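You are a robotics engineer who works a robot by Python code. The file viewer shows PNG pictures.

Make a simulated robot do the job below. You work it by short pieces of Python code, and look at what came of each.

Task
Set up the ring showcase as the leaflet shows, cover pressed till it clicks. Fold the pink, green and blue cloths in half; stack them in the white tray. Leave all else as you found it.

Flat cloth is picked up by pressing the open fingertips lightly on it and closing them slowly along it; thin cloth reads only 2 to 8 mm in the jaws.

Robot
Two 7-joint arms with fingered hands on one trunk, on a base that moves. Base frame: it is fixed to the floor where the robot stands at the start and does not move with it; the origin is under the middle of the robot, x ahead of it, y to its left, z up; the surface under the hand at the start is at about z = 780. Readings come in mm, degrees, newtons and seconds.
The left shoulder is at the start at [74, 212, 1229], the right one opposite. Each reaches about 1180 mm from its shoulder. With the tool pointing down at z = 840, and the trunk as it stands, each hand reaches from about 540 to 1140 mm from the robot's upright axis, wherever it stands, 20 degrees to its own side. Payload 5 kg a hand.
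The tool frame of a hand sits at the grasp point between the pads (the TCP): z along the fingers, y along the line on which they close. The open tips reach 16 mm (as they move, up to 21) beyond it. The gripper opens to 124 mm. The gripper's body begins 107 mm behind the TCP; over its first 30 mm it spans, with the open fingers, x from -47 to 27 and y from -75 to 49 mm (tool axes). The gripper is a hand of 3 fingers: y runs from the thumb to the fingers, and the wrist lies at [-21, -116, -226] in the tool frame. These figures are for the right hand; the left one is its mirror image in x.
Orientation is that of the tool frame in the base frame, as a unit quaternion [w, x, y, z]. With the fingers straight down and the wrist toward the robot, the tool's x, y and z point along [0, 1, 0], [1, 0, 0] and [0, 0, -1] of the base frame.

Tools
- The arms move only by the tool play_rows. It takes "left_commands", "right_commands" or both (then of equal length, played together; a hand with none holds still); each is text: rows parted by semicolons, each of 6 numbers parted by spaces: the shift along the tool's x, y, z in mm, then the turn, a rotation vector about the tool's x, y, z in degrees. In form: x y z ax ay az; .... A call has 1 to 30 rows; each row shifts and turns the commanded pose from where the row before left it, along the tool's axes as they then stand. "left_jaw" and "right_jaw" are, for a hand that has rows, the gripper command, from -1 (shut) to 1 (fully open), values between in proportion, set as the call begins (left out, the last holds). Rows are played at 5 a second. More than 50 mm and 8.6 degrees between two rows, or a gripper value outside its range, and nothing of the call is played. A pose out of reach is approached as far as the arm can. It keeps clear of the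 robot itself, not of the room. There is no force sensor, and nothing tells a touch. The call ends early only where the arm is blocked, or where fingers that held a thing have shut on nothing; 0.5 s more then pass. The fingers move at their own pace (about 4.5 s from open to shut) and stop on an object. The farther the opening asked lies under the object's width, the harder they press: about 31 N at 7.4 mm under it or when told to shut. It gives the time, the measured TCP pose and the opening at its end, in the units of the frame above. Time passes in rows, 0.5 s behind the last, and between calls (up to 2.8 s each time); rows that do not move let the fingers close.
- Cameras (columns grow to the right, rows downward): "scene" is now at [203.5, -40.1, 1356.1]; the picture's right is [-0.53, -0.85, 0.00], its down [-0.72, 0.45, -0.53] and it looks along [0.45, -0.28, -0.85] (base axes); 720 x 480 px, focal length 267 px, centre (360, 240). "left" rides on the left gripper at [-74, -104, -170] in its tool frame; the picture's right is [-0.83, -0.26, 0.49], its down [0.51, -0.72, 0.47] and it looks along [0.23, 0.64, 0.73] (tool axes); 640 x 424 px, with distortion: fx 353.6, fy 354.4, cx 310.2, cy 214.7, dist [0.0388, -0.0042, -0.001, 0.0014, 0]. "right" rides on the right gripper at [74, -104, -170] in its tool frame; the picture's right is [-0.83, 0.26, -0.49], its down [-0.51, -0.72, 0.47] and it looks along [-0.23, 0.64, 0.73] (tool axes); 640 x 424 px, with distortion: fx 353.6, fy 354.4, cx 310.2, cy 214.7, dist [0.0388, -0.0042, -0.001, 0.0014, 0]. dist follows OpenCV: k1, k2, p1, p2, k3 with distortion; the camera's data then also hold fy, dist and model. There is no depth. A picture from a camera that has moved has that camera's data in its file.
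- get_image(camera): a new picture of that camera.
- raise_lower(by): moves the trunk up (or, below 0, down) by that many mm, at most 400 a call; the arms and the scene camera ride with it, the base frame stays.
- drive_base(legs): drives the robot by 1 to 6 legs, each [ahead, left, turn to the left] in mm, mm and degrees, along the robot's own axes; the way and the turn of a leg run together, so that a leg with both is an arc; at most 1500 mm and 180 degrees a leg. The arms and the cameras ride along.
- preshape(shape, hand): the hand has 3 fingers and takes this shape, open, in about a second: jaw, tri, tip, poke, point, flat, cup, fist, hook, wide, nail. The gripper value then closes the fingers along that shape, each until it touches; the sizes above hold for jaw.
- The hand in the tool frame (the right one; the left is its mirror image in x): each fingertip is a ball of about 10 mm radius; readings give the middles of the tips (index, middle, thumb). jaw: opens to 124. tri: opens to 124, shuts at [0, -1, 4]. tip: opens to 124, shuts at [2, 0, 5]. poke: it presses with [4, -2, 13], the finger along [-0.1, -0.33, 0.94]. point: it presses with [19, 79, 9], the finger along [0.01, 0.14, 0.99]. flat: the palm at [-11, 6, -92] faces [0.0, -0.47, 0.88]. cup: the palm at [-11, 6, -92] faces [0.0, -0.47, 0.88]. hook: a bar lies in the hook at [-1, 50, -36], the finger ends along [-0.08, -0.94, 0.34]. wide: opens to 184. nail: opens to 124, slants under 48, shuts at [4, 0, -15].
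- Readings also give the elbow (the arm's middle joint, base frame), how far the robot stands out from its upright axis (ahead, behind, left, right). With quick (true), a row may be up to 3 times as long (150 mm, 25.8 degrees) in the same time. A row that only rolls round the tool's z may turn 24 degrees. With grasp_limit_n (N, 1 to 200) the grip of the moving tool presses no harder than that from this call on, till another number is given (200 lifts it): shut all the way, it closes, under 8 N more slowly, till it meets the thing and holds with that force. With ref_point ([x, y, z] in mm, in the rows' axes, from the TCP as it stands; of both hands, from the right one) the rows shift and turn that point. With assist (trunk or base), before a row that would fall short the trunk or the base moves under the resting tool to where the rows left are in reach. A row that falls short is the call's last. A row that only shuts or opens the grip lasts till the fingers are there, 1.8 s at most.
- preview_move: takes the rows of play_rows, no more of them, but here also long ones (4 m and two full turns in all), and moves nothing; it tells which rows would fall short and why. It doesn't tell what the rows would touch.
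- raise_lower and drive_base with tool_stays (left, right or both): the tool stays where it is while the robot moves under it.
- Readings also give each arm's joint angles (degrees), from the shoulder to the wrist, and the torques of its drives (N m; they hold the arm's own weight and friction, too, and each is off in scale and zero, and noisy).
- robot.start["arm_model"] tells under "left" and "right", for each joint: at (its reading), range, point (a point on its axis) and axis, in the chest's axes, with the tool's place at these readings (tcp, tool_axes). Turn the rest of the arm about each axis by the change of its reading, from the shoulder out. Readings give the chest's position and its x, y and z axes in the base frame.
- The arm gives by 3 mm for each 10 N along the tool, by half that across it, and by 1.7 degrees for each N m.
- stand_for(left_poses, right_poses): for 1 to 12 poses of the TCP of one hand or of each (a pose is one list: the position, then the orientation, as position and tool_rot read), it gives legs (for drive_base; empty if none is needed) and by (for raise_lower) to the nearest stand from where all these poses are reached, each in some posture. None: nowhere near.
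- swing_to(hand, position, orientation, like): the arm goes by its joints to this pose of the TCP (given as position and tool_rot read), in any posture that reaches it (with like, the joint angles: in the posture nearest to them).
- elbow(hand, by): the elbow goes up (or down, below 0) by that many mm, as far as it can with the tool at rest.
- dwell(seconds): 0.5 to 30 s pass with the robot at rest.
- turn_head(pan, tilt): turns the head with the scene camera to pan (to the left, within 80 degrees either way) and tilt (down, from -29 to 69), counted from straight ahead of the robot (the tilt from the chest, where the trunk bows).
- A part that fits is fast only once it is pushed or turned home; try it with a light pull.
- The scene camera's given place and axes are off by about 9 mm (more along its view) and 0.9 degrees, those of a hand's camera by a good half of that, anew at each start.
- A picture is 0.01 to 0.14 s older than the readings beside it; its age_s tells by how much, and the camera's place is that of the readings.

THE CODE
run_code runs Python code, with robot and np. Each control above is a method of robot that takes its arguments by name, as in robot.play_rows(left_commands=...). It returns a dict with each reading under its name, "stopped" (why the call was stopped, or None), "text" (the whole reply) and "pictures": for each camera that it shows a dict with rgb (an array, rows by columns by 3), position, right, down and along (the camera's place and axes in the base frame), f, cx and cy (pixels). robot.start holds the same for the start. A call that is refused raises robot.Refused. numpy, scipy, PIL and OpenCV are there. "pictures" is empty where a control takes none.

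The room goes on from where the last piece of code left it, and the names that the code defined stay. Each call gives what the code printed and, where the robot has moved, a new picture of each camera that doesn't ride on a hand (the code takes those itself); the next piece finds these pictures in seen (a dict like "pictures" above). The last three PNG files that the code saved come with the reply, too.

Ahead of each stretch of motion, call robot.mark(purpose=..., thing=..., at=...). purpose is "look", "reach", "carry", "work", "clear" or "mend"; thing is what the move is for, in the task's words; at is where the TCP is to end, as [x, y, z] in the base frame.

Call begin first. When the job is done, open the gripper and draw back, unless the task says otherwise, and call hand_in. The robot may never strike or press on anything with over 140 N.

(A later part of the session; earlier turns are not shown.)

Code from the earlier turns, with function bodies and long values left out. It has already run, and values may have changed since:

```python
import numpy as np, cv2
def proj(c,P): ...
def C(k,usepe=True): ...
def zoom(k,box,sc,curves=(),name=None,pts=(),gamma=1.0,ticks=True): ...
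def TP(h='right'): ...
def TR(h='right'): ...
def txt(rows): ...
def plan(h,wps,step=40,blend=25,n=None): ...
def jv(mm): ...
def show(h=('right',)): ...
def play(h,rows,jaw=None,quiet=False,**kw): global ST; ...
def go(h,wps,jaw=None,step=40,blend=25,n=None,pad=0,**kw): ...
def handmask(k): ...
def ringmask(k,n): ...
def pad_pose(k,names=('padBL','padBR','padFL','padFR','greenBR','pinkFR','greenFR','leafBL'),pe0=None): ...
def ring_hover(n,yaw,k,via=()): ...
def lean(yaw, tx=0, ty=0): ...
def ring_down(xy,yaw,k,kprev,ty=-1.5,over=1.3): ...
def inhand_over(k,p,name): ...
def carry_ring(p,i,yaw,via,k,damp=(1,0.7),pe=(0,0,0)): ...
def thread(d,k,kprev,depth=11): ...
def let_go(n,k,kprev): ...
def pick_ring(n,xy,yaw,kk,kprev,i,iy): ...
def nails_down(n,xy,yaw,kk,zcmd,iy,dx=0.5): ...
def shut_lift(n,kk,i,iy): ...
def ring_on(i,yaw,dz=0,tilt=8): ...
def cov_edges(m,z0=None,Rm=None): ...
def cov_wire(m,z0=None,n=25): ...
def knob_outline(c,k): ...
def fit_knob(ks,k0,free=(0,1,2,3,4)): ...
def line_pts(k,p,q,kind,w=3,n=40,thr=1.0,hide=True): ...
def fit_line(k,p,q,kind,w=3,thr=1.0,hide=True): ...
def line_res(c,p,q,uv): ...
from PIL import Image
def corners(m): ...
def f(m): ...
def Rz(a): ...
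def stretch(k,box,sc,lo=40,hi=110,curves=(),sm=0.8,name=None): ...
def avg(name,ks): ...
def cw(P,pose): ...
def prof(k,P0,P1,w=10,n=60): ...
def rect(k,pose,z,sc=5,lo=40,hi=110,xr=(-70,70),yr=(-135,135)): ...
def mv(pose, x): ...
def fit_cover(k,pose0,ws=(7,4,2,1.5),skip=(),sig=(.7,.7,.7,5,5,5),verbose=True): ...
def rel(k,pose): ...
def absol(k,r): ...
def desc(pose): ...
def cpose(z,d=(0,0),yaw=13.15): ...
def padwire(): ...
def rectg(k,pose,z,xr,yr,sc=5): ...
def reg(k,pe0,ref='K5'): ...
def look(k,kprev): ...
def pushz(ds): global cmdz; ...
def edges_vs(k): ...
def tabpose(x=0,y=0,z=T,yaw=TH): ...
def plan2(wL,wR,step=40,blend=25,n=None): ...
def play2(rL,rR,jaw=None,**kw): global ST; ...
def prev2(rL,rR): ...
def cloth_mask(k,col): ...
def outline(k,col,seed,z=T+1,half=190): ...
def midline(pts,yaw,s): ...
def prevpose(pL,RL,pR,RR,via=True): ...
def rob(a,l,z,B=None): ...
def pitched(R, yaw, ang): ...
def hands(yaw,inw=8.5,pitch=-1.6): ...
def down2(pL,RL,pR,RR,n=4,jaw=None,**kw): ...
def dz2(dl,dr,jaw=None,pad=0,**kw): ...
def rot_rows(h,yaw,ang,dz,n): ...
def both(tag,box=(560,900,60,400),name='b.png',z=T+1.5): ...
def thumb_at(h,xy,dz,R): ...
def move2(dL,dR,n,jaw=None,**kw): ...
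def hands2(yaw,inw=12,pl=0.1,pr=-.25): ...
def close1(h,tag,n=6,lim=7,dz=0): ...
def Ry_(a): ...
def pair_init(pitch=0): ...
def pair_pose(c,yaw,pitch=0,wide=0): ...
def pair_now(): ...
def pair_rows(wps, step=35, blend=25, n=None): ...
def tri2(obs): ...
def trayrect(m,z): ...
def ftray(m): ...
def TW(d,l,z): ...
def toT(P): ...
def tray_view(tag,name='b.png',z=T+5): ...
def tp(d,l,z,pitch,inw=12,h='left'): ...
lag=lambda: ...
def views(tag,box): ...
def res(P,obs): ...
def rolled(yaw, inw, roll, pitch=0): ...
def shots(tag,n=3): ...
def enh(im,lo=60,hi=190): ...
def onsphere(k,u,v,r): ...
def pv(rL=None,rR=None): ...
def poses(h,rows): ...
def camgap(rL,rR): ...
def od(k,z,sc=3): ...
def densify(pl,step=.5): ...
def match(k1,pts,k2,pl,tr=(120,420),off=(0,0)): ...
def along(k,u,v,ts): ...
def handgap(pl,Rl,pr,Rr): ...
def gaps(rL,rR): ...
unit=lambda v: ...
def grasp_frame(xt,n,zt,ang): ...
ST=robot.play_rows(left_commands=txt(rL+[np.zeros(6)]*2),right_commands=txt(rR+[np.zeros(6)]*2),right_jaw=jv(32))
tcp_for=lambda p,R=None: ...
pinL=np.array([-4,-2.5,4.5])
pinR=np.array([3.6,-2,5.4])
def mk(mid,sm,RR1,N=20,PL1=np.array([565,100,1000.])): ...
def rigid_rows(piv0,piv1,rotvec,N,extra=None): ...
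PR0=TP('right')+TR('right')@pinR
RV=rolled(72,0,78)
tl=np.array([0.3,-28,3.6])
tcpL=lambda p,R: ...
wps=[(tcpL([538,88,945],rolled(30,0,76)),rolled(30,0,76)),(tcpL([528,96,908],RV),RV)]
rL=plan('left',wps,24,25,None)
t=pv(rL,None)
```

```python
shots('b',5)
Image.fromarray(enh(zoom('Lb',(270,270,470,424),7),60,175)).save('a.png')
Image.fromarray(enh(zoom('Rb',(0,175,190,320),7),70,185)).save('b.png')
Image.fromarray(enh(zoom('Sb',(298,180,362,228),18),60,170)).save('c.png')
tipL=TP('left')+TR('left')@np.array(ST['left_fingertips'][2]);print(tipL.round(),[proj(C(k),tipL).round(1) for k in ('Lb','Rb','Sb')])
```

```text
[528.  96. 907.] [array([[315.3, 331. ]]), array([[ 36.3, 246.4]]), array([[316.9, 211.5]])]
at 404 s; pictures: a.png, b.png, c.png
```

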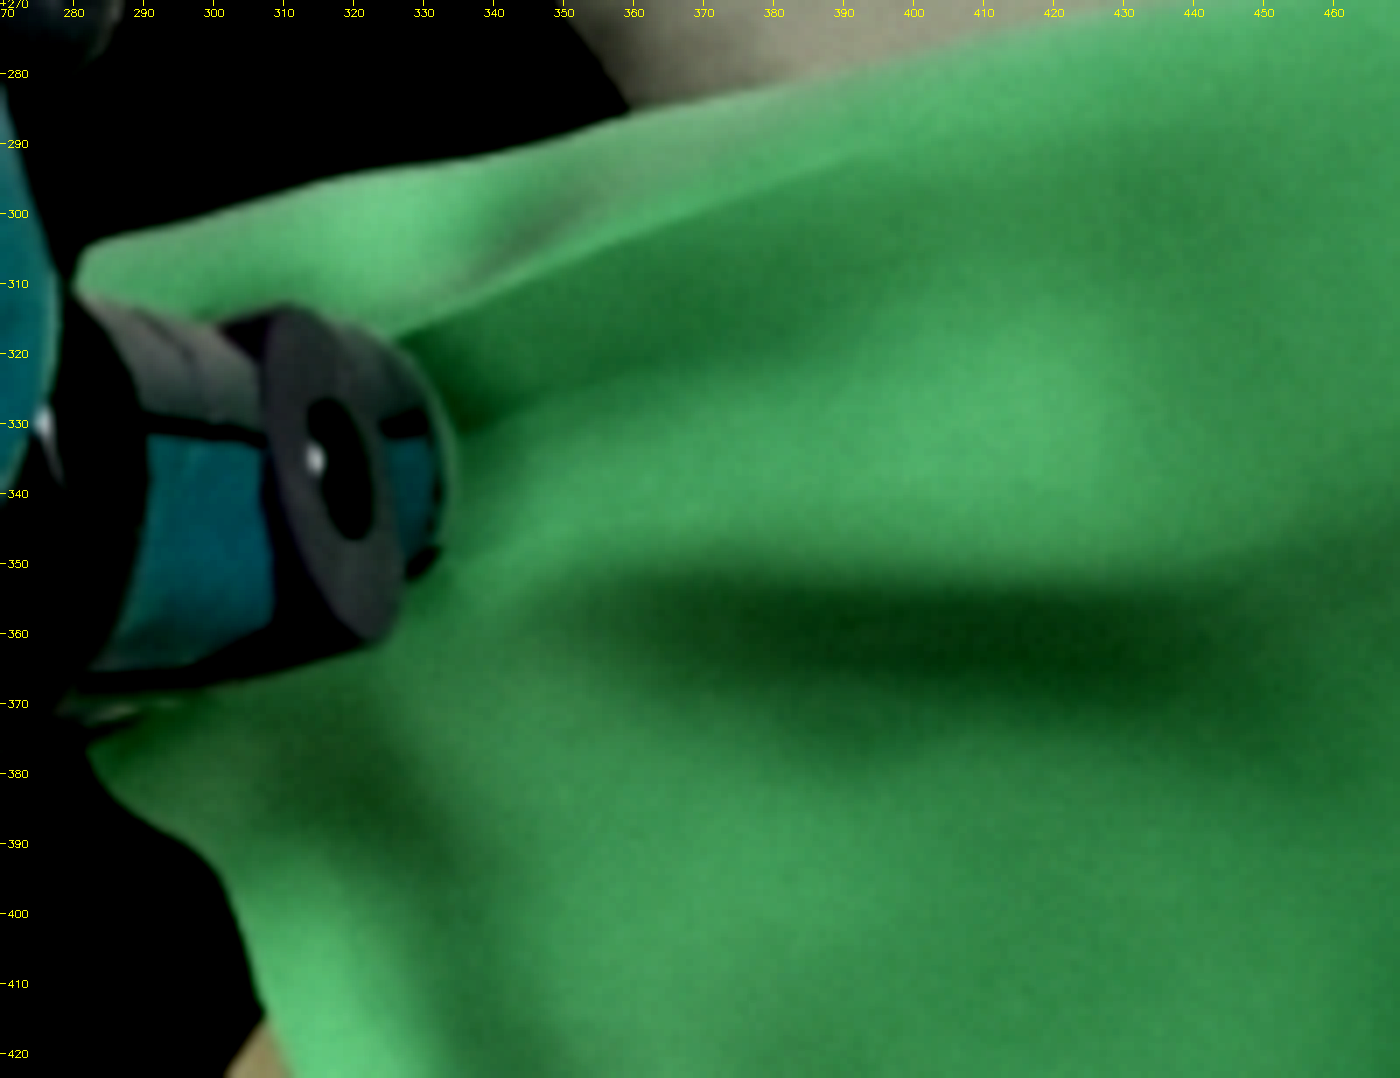

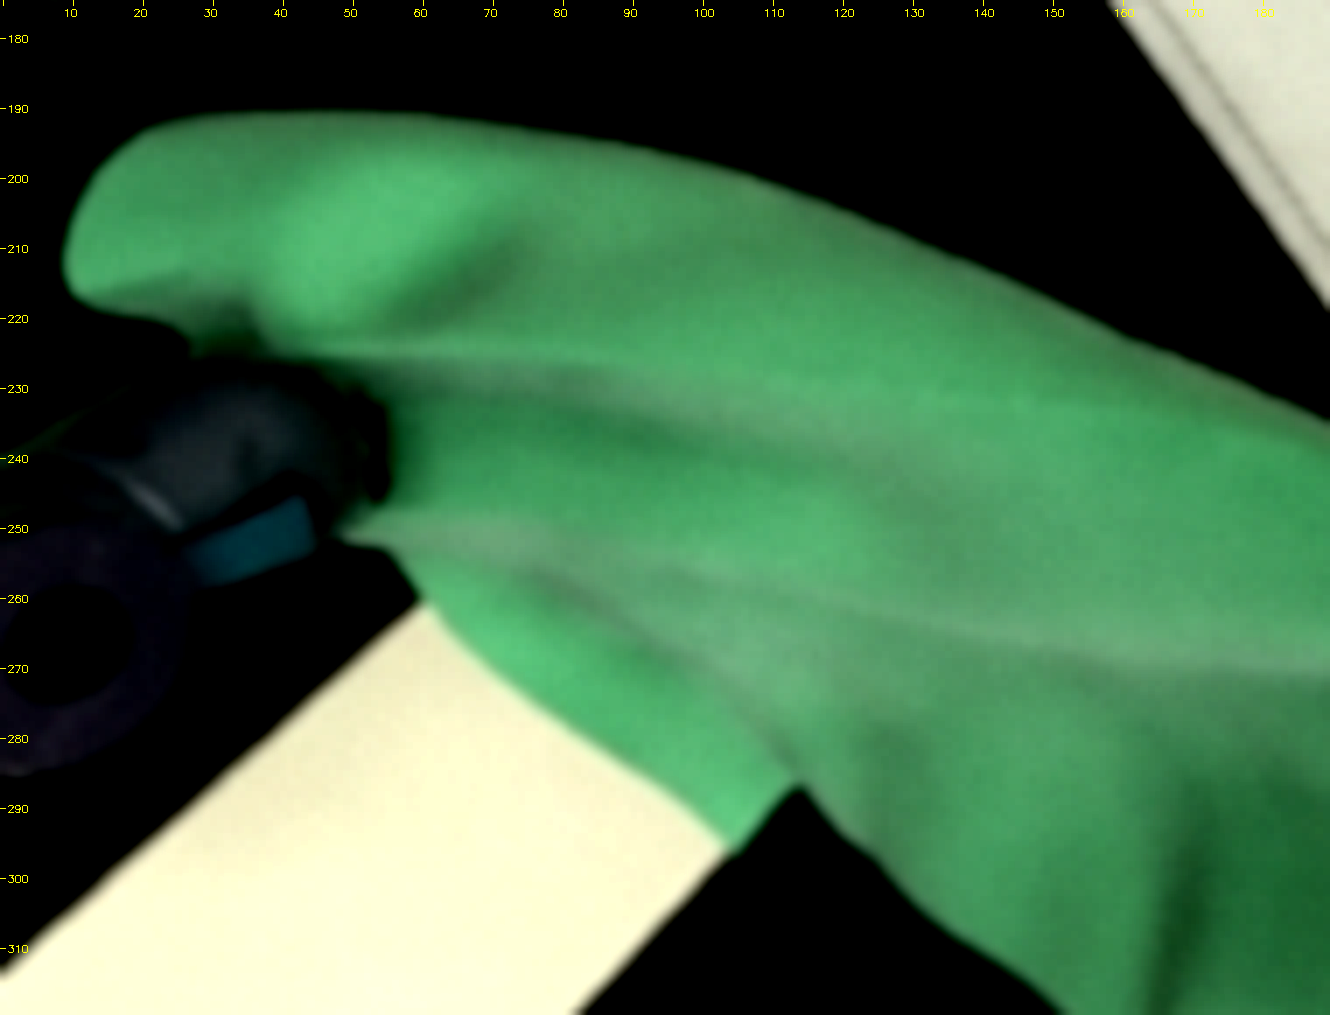

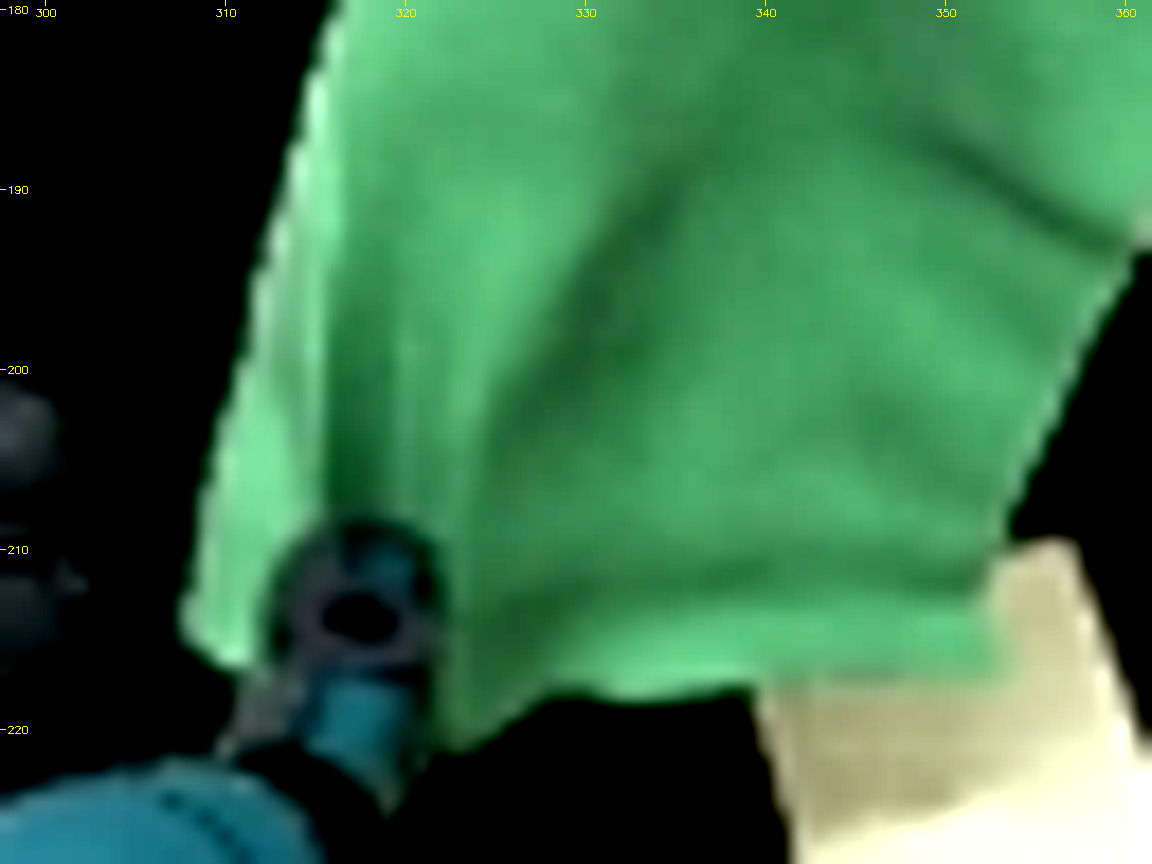

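```python
crL=[(395,292),(370,299),(350,307),(330,317)];crR=[(190,238),(160,233),(120,230),(90,226.5),(60,224.5),(35,224.5),(20,222)]
crS=[(316.3,185),(315.8,195),(315.4,203),(315.2,209),(315,216)]
off=np.array([0,0.])
for p,o in zip(crL,match('Lb',crL,'Rb',crR,tr=(170,300))): print(p,[(q.round(0).tolist(),proj(C('Sb'),q)[0].round(1).tolist(),proj(C('Rb'),q)[0].round(0).tolist()) for q in o])
for p,o in zip(crR,match('Rb',crR,'Sb',crS,tr=(230,400))): print(p,[(q.round(0).tolist(),proj(C('Lb'),q)[0].round(0).tolist()) for q in o])
for n_,o in {'tube tip':[('Lb',280,310),('Rb',9.5,216),('Sb',310.5,216.7)],'dent':[('Lb',345,301),('Rb',66,215),('Sb',313.5,201)],'ridge end':[('Lb',283,376),('Sb',323,221)],'corner':[('Rb',104,296),('Sb',353.5,217)]}.items():
    P=tri2(o);print(n_,P.round(),res(P,o))
print(np.round(C('Lb')['position']))
```

```text
(395, 292) [([556.0, 94.0, 949.0], [316.6, 191.2], [107.0, 229.0])]
(370, 299) [([552.0, 98.0, 935.0], [315.7, 196.5], [89.0, 226.0])]
(350, 307) [([550.0, 100.0, 922.0], [315.4, 201.0], [76.0, 225.0])]
(330, 317) [([549.0, 101.0, 908.0], [315.6, 205.6], [63.0, 225.0])]
(190, 238) []
(160, 233) []
(120, 230) [([555.0, 92.0, 964.0], [417.0, 280.0])]
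(90, 226.5) [([553.0, 97.0, 935.0], [371.0, 299.0])]
(60, 224.5) [([548.0, 102.0, 907.0], [328.0, 316.0])]
(35, 224.5) [([542.0, 106.0, 885.0], [294.0, 330.0])]
(20, 222) [([538.0, 111.0, 878.0], [278.0, 329.0])]
tube tip [532. 118. 888.] [[-1.4, 2.5], [1.3, 1.3], [-0.8, -0.4]]
dent [551. 106. 920.] [[-2.0, -1.9], [4.5, 2.4], [-0.4, 0.4]]
ridge end [525.  85. 877.] [[-0.1, 1.0], [-0.2, -0.1]]
corner [573.   9. 839.] [[1.6, 0.4], [-0.4, 0.4]]
[ 357.   70. 1017.]
at 404 s; pictures: none, as the robot has not moved
```

```python
RV=rolled(64,0,80)
robot.mark(purpose='mend',thing='green cloth',at=[555,100,912])
go('left',[(tcpL([550,92,911],RV),RV)],step=14)
shots('c',1)
play('left',[np.r_[0,-d,0,0,0,0] for d in (3,3.5,3.5,3,1)]+[np.zeros(6)]*2,0,grasp_limit_n=200)
shots('d',2)
Image.fromarray(np.vstack([np.hstack([enh(zoom('L'+k,(220,220,480,424),3.4),20,190),enh(zoom('R'+k,(0,130,260,334),3.4),20,190)]) for k in 'cd'])).save('a.png')
Image.fromarray(enh(zoom('Sd',(280,120,390,240),8),20,200)).save('b.png')
```

```text
left t 404.9 p [558.7 118.4 911.6] yaw 64.1 z-axis [0.887, -0.429, -0.17] gap 32.8 [[-8.5, 25.9, 5.9], [15.9, 26.9, 4.8], [0.2, -28.3, 4.0]] q [38.8, 16.5, -35.5, 116.7, -36.4, -52.6, 135.0] tau [19.4, -0.08, 9.9, 10.75, -1.25, 1.59, 0.6] stopped None
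left t 407.0 p [553.  105.2 912.4] yaw 64.1 z-axis [0.887, -0.429, -0.17] gap 0.0 [[-9.4, 4.4, 4.9], [14.4, 1.8, 5.4], [0.9, -7.5, 4.0]] q [38.1, 15.3, -36.1, 117.2, -37.7, -53.3, 134.5] tau [19.15, -1.71, 10.22, 10.66, -1.29, 1.69, 0.48] stopped None
at 407 s; pictures: scene, a.png, b.png
```

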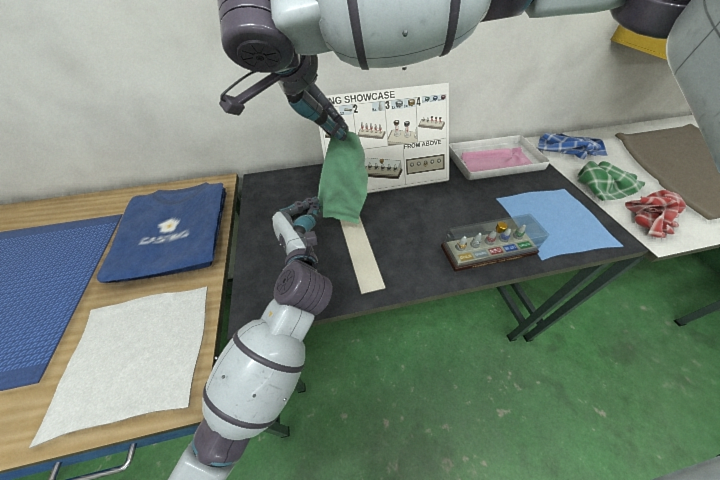

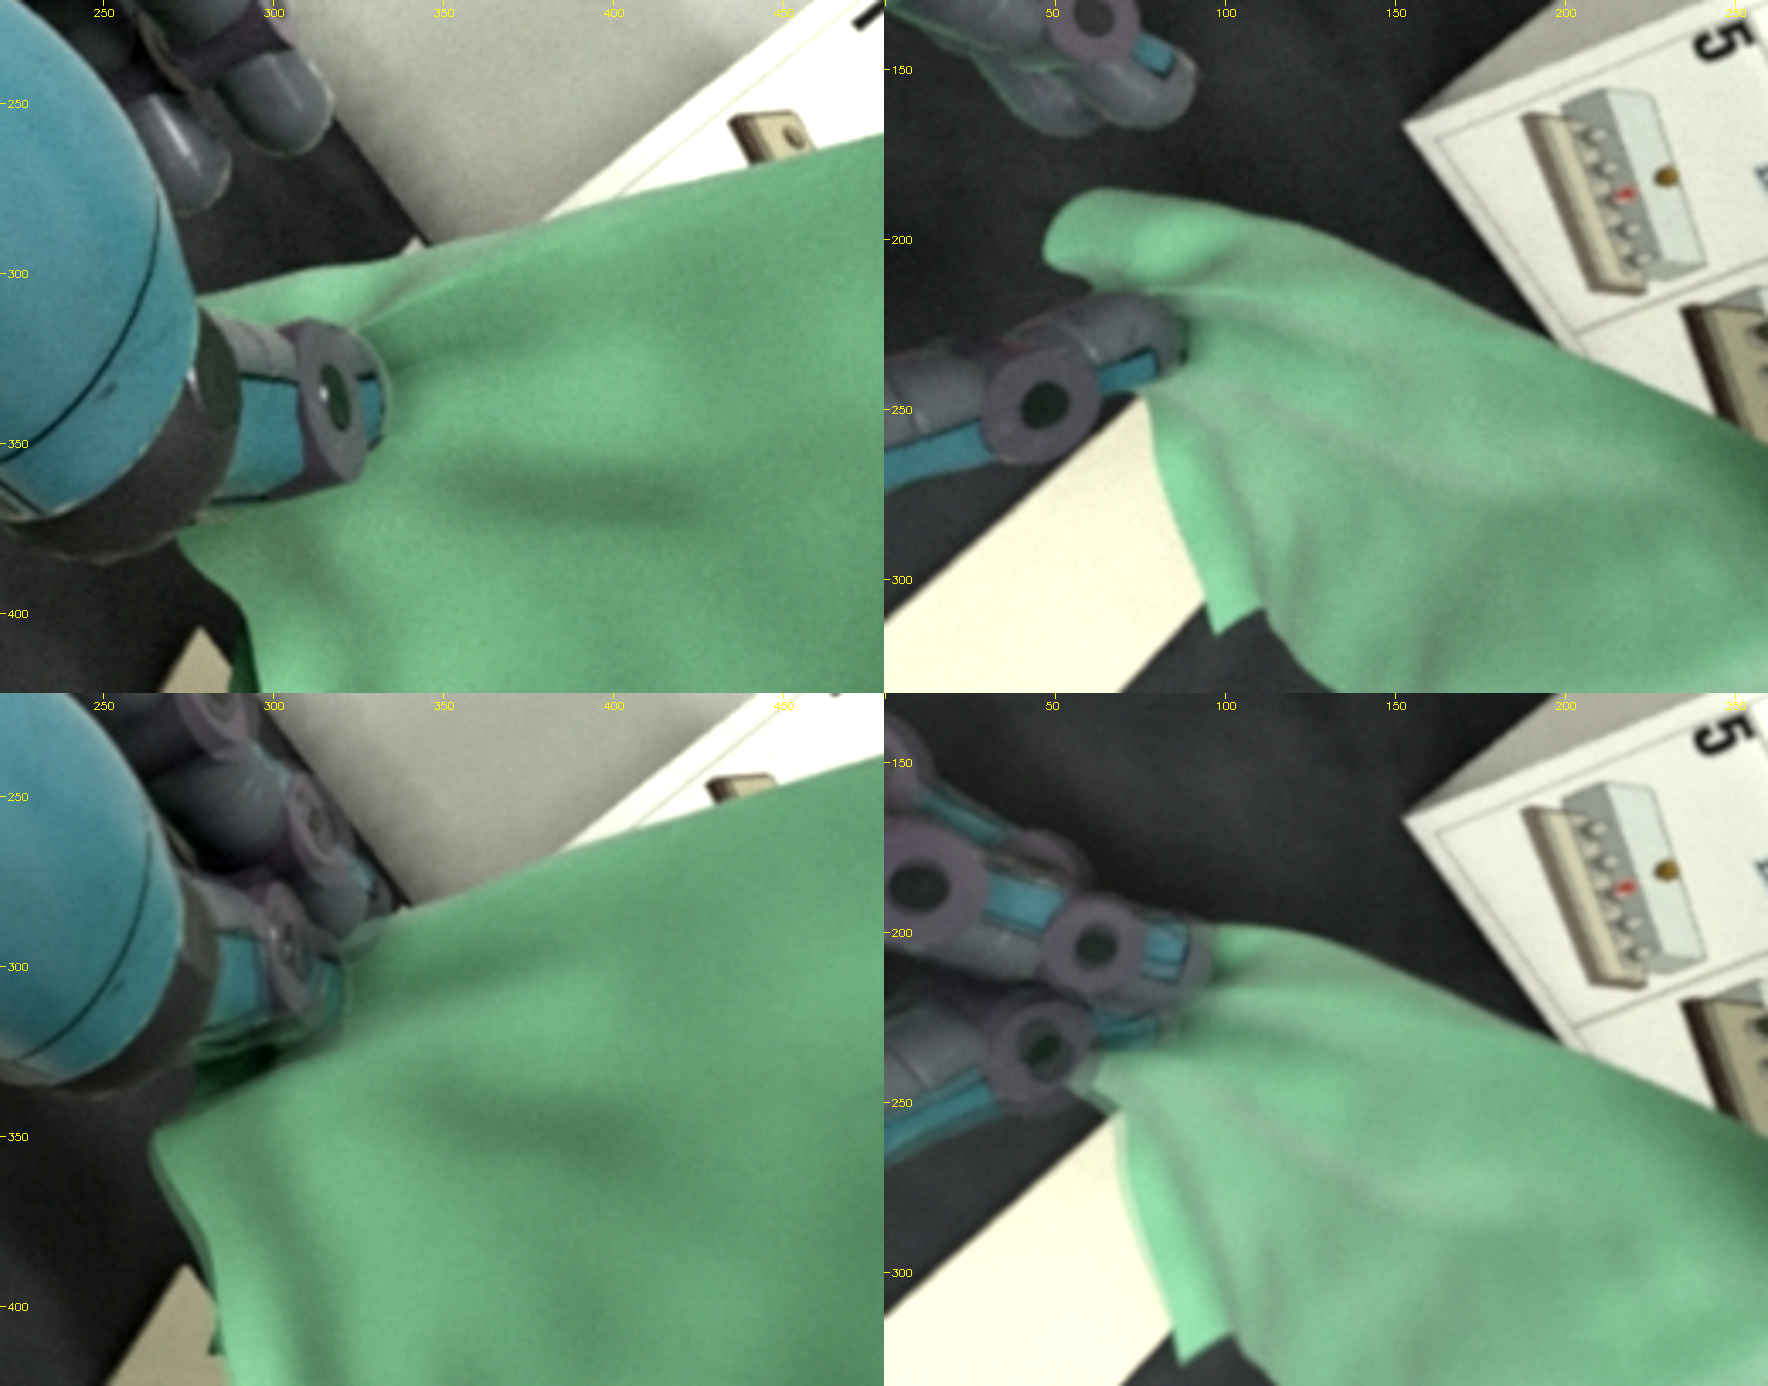

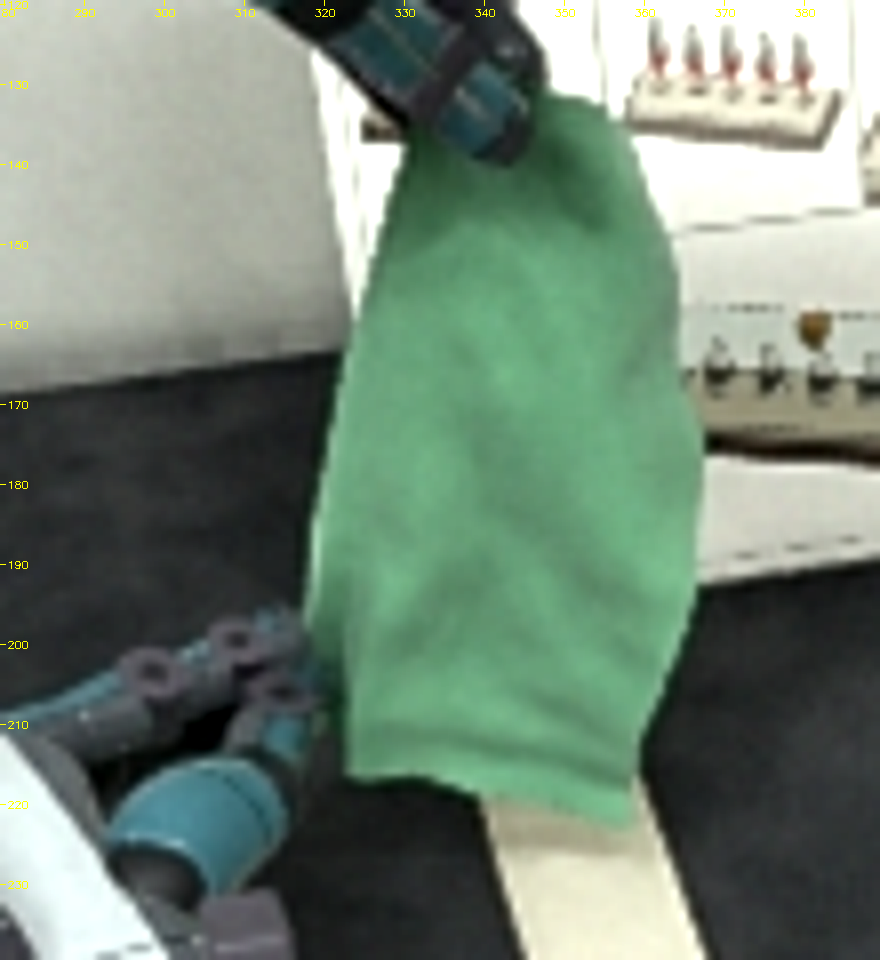

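```python
ST=robot.elbow(hand='left',by=100);print(ST['left_elbow'],ST['left_joint angles'],ST['left_fingertips'],ST['stopped'])
PL0=TP('left')+TR('left')@pinL;PR0=TP('right')+TR('right')@pinR;print(PL0.round(),PR0.round(),np.linalg.norm(PL0-PR0))
R1=rolled(11,-3,72);PL1=PR0+[0,0,25]+unit([-12,68,-172])*(np.linalg.norm(PL0-PR0)-1)
rL,rR=plan2([(PL1-R1@pinL,R1)],[(TP('right')+[0,0,25],TR('right'))],step=26)
t=pv(rL,rR);print(len(rL),t[0],min(gaps(rL,rR)));assert t[0].startswith('every')
play2(rL+[np.zeros(6)]*2,rR+[np.zeros(6)]*2);print(ST['left_elbow'])
shots('e',3)
Image.fromarray(np.hstack([enh(zoom('Le',(200,170,530,424),2.8),20,190),enh(zoom('Re',(0,120,330,374),2.8),20,190)])).save('a.png')
Image.fromarray(enh(zoom('Se',(280,110,390,235),8),20,200)).save('b.png')
```

```text
[-52.0, 324.0, 779.0] [39.8, 17.3, -38.8, 117.3, -38.1, -55.3, 137.6] [[-8.5, 0.5, 4.1], [14.8, 4.3, 6.4], [3.6, -0.7, 1.9]] stopped (left hand): the arm was blocked; the commanded pose is now the measured one
[555.  98. 914.] [ 575.   35. 1085.] 182.45537466808904
14 every row is in reach 132
left t 412.2 p [550.3  99.  913. ] yaw 61.9 z-axis [0.87, -0.464, -0.167] gap 0.0 [[-8.5, 0.5, 4.1], [14.8, 4.3, 6.4], [3.6, -0.7, 1.9]] q [38.1, 16.0, -36.2, 117.6, -35.7, -51.7, 133.8] tau [18.75, -2.15, 10.28, 11.62, -1.38, 1.64, 0.35] stopped stopped in row 3 (left hand): the arm was blocked; the commanded pose is now the measured one
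right t 412.2 p [ 576.5   35.8 1093. ] yaw 18.5 z-axis [0.109, -0.56, -0.821] gap 0.0 [[7.5, 7.6, 5.7], [-14.9, 2.7, 4.2], [-1.3, -7.8, 4.4]] q [136.6, 26.7, -103.6, 105.1, 62.6, -96.6, 56.6] tau [40.79, -1.35, 20.06, -2.41, -1.64, -0.29, 0.41] stopped stopped in row 3 (left hand): the arm was blocked; the commanded pose is now the measured one
time: 412.2
left_position: [550.3, 99.0, 913.0]
left_tool_rot: [0.626, 0.186, 0.741, -0.156]
left_finger_gap: 0.0
left_shape: jaw
left_fingertips: [[-8.5, 0.5, 4.1], [14.8, 4.3, 6.4], [3.6, -0.7, 1.9]]
left_joint angles: [38.1, 16.0, -36.2, 117.6, -35.7, -51.7, 133.8]
left_joint torques: [18.75, -2.15, 10.28, 11.62, -1.38, 1.64, 0.35]
left_elbow: [-62.1, 311.9, 774.0]
right_position: [576.5, 35.8, 1093.0]
right_tool_rot: [0.215, 0.547, 0.782, -0.208]
right_finger_gap: 0.0
right_shape: jaw
right_fingertips: [[7.5, 7.6, 5.7], [-14.9, 2.7, 4.2], [-1.3, -7.8, 4.4]]
right_joint angles: [136.6, 26.7, -103.6, 105.1, 62.6, -96.6, 56.6]
right_joint torques: [40.79, -1.35, 20.06, -2.41, -1.64, -0.29, 0.41]
right_elbow: [395.0, -324.9, 1360.0]
left joints allow a turn about the tool's z of: [310.0, -130.0]
right joints allow a turn about the tool's z of: [110.0, -170.0]
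trunk travel left (down, up): [-422.0, 141.0]
robot x, y, heading: [-174.9, -42.3, 11.9]
stands out: [810.0, 260.0, 410.0, 480.0]
chest position: [-119.4, -31.2, 1236.7]
chest axes: [[0.863, 0.1842, -0.4704], [-0.2086, 0.978, 0.0003], [0.4601, 0.0979, 0.8825]]
head pan, tilt: [-12.1, 50.1]
stopped in row 3 (left hand): the arm was blocked; the commanded pose is now the measured one
[-62.1, 311.9, 774.0]
at 413 s; pictures: scene, a.png, b.png
```

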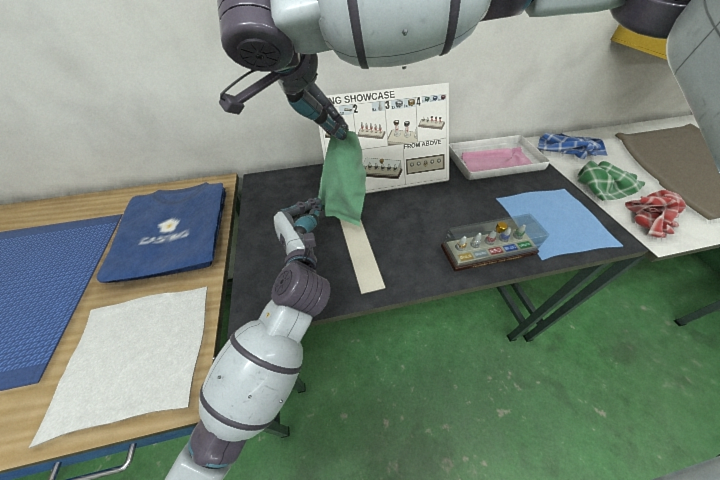

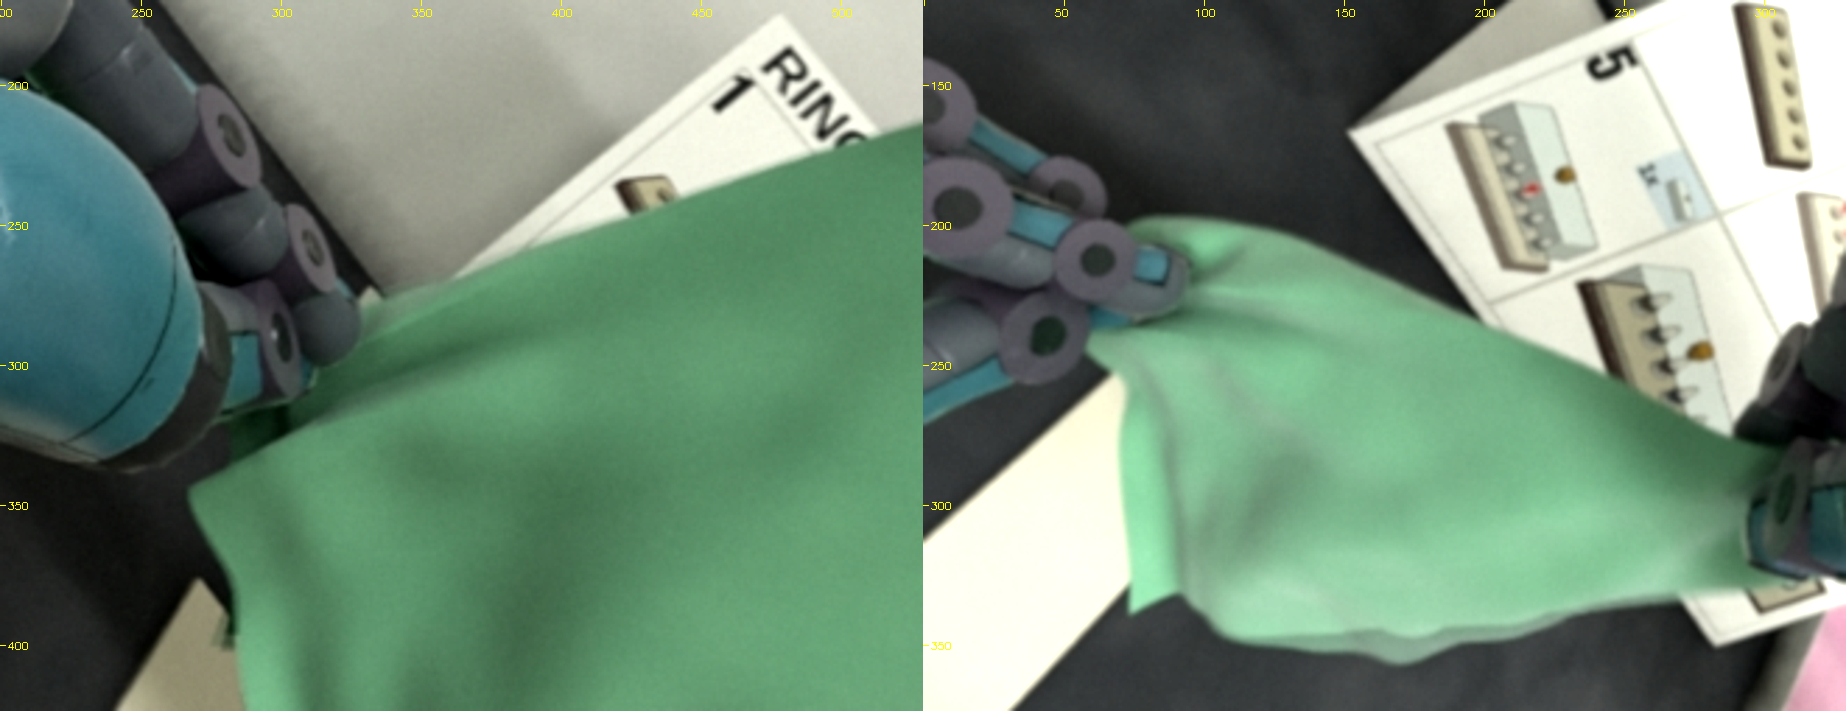

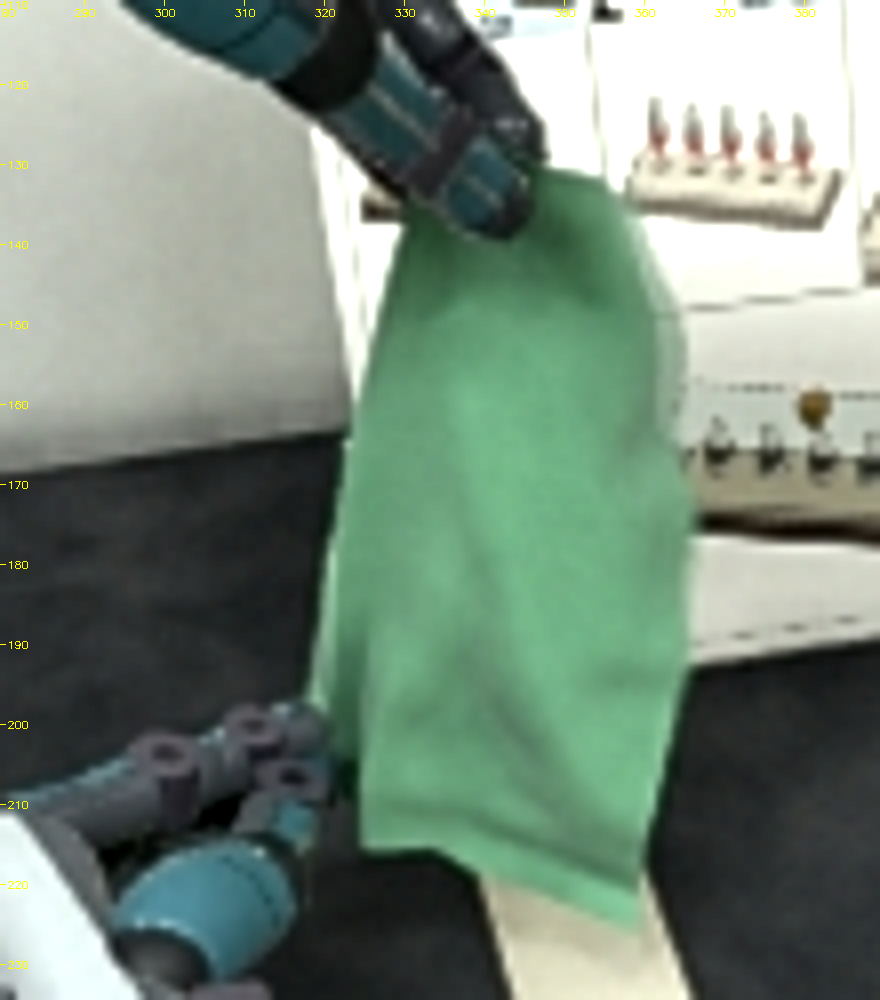

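```python
def forearm_clear():
    out={}
    for h,sx in (('left',21),('right',-21)):
        E=np.array(ST[h+'_elbow']);W=TP(h)+TR(h)@np.array([sx,-116,-226]);out[h]=[(E+(W-E)*s).round().tolist() for s in (0,.55,1)]
    return out
robot.mark(purpose='mend',thing='green cloth',at=[540,105,1000])
rL,rR=plan2([(TP('left')+[-8,0,88],TR('left'))],[(TP('right')+[0,0,85],TR('right'))],step=22)
t=pv(rL,rR);print(t[0]);assert t[0].startswith('every')
ST=robot.play_rows(left_commands=txt(rL),right_commands=txt(rR),left_jaw=jv(34));show(('left','right'));print(forearm_clear())
shots('f',2)
Image.fromarray(np.hstack([enh(zoom('Lf',(200,170,530,424),2.8),20,190),enh(zoom('Rf',(0,120,330,374),2.8),20,190)])).save('a.png')
Image.fromarray(enh(zoom('Sf',(280,80,390,205),8),20,200)).save('b.png')
```

```text
every row is in reach
left t 414.7 p [543.4  99.7 999.9] yaw 62.0 z-axis [0.87, -0.463, -0.167] gap 32.5 [[-7.6, 26.0, 4.0], [15.6, 26.8, 4.8], [-0.1, -27.3, 2.6]] q [43.4, 15.8, -35.8, 125.0, -28.2, -61.6, 126.4] tau [20.17, -1.78, 10.64, 9.37, -1.49, 1.7, 0.55] stopped None
right t 414.7 p [ 577.1   36.4 1177.8] yaw 18.4 z-axis [0.108, -0.562, -0.82] gap 0.0 [[7.5, 7.6, 5.7], [-14.9, 2.7, 4.2], [-1.3, -7.8, 4.4]] q [141.4, 26.7, -99.7, 102.5, 67.5, -99.6, 51.3] tau [40.98, -1.4, 20.41, -3.16, -1.51, -0.35, 0.29] stopped None
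{'left': [[-21.0, 320.0, 786.0], [150.0, 201.0, 913.0], [289.0, 104.0, 1017.0]], 'right': [[382.0, -327.0, 1398.0], [419.0, -86.0, 1391.0], [450.0, 111.0, 1386.0]]}
at 415 s; pictures: scene, a.png, b.png
```

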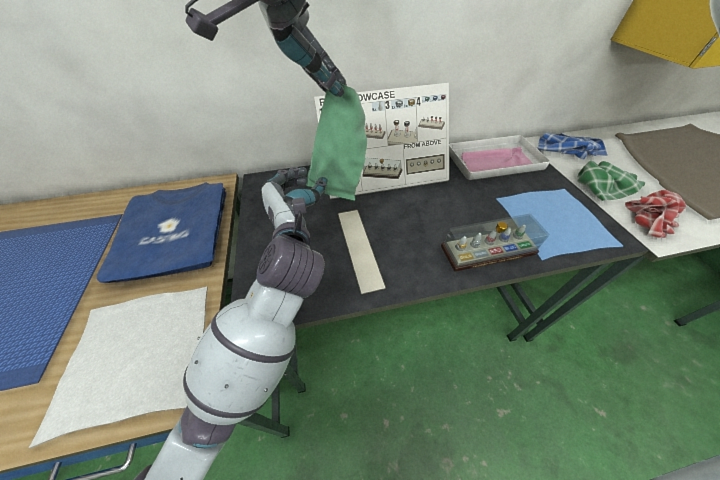

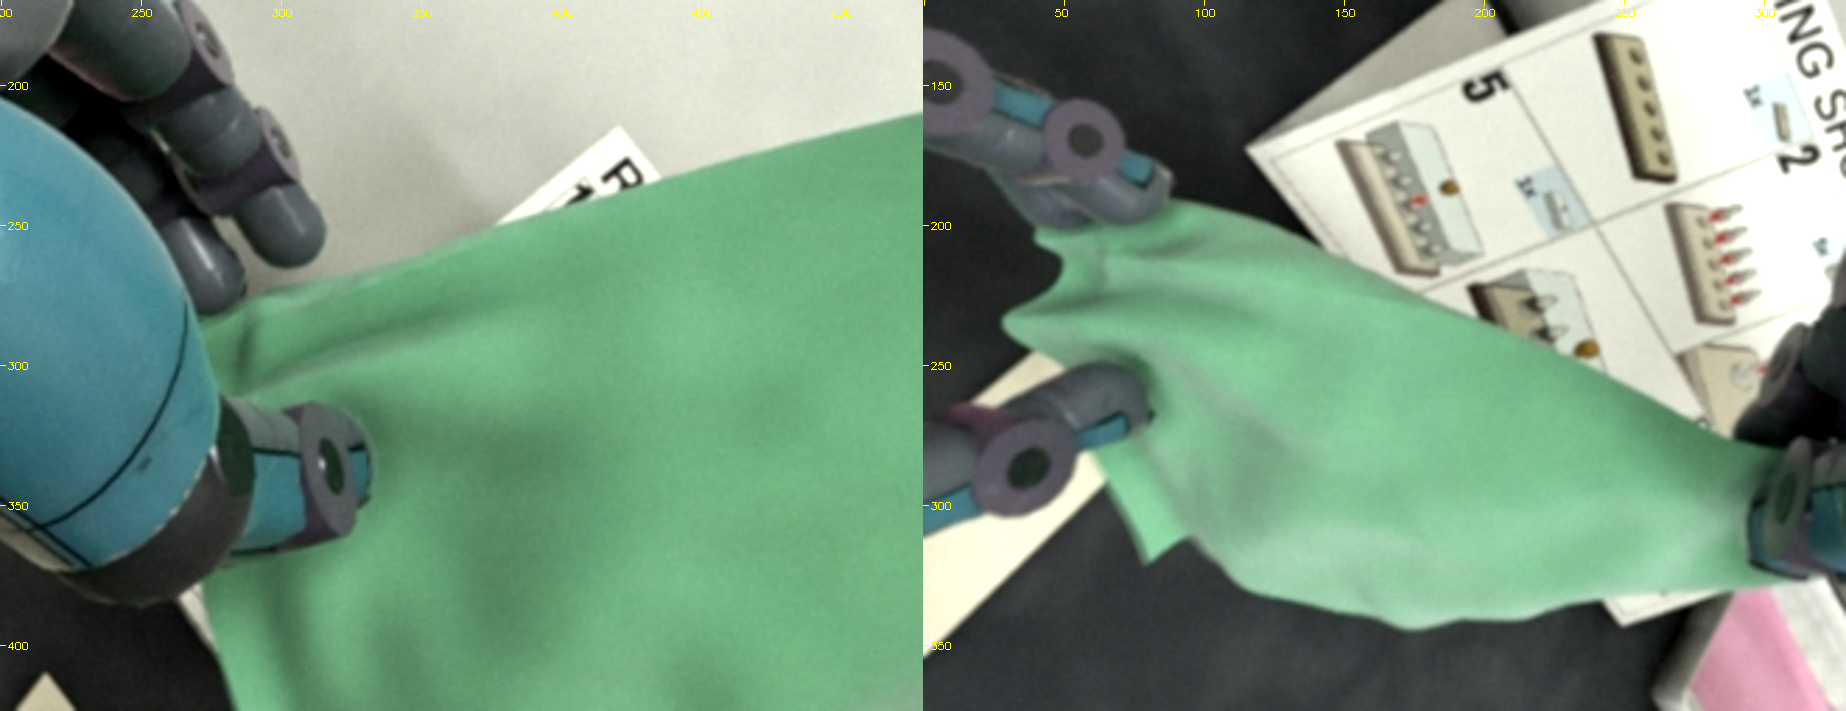

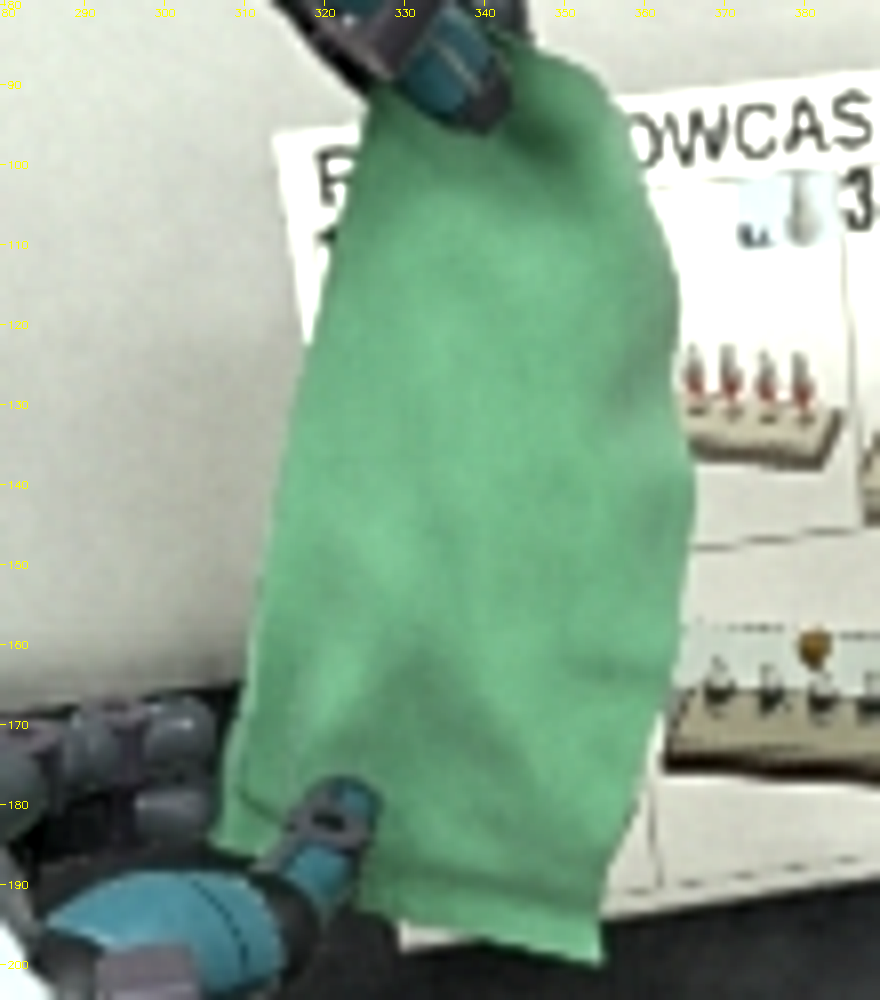

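```python
ST=robot.elbow(hand='left',by=130);print(ST['stopped'],ST['left_joint angles'],forearm_clear())
shots('g',5)
Image.fromarray(enh(zoom('Lg',(240,220,440,424),5.5),60,175)).save('a.png')
Image.fromarray(enh(zoom('Rg',(0,160,190,340),6.5),70,185)).save('b.png')
Image.fromarray(enh(zoom('Sg',(295,150,370,210),15),60,170)).save('c.png')
```

```text
None [66.7, 34.2, -63.1, 125.2, -25.3, -75.4, 154.9] {'left': [[68.0, 474.0, 913.0], [189.0, 271.0, 970.0], [289.0, 104.0, 1017.0]], 'right': [[382.0, -327.0, 1397.0], [419.0, -86.0, 1391.0], [449.0, 111.0, 1385.0]]}
at 417 s; pictures: scene, a.png, b.png, c.png
```

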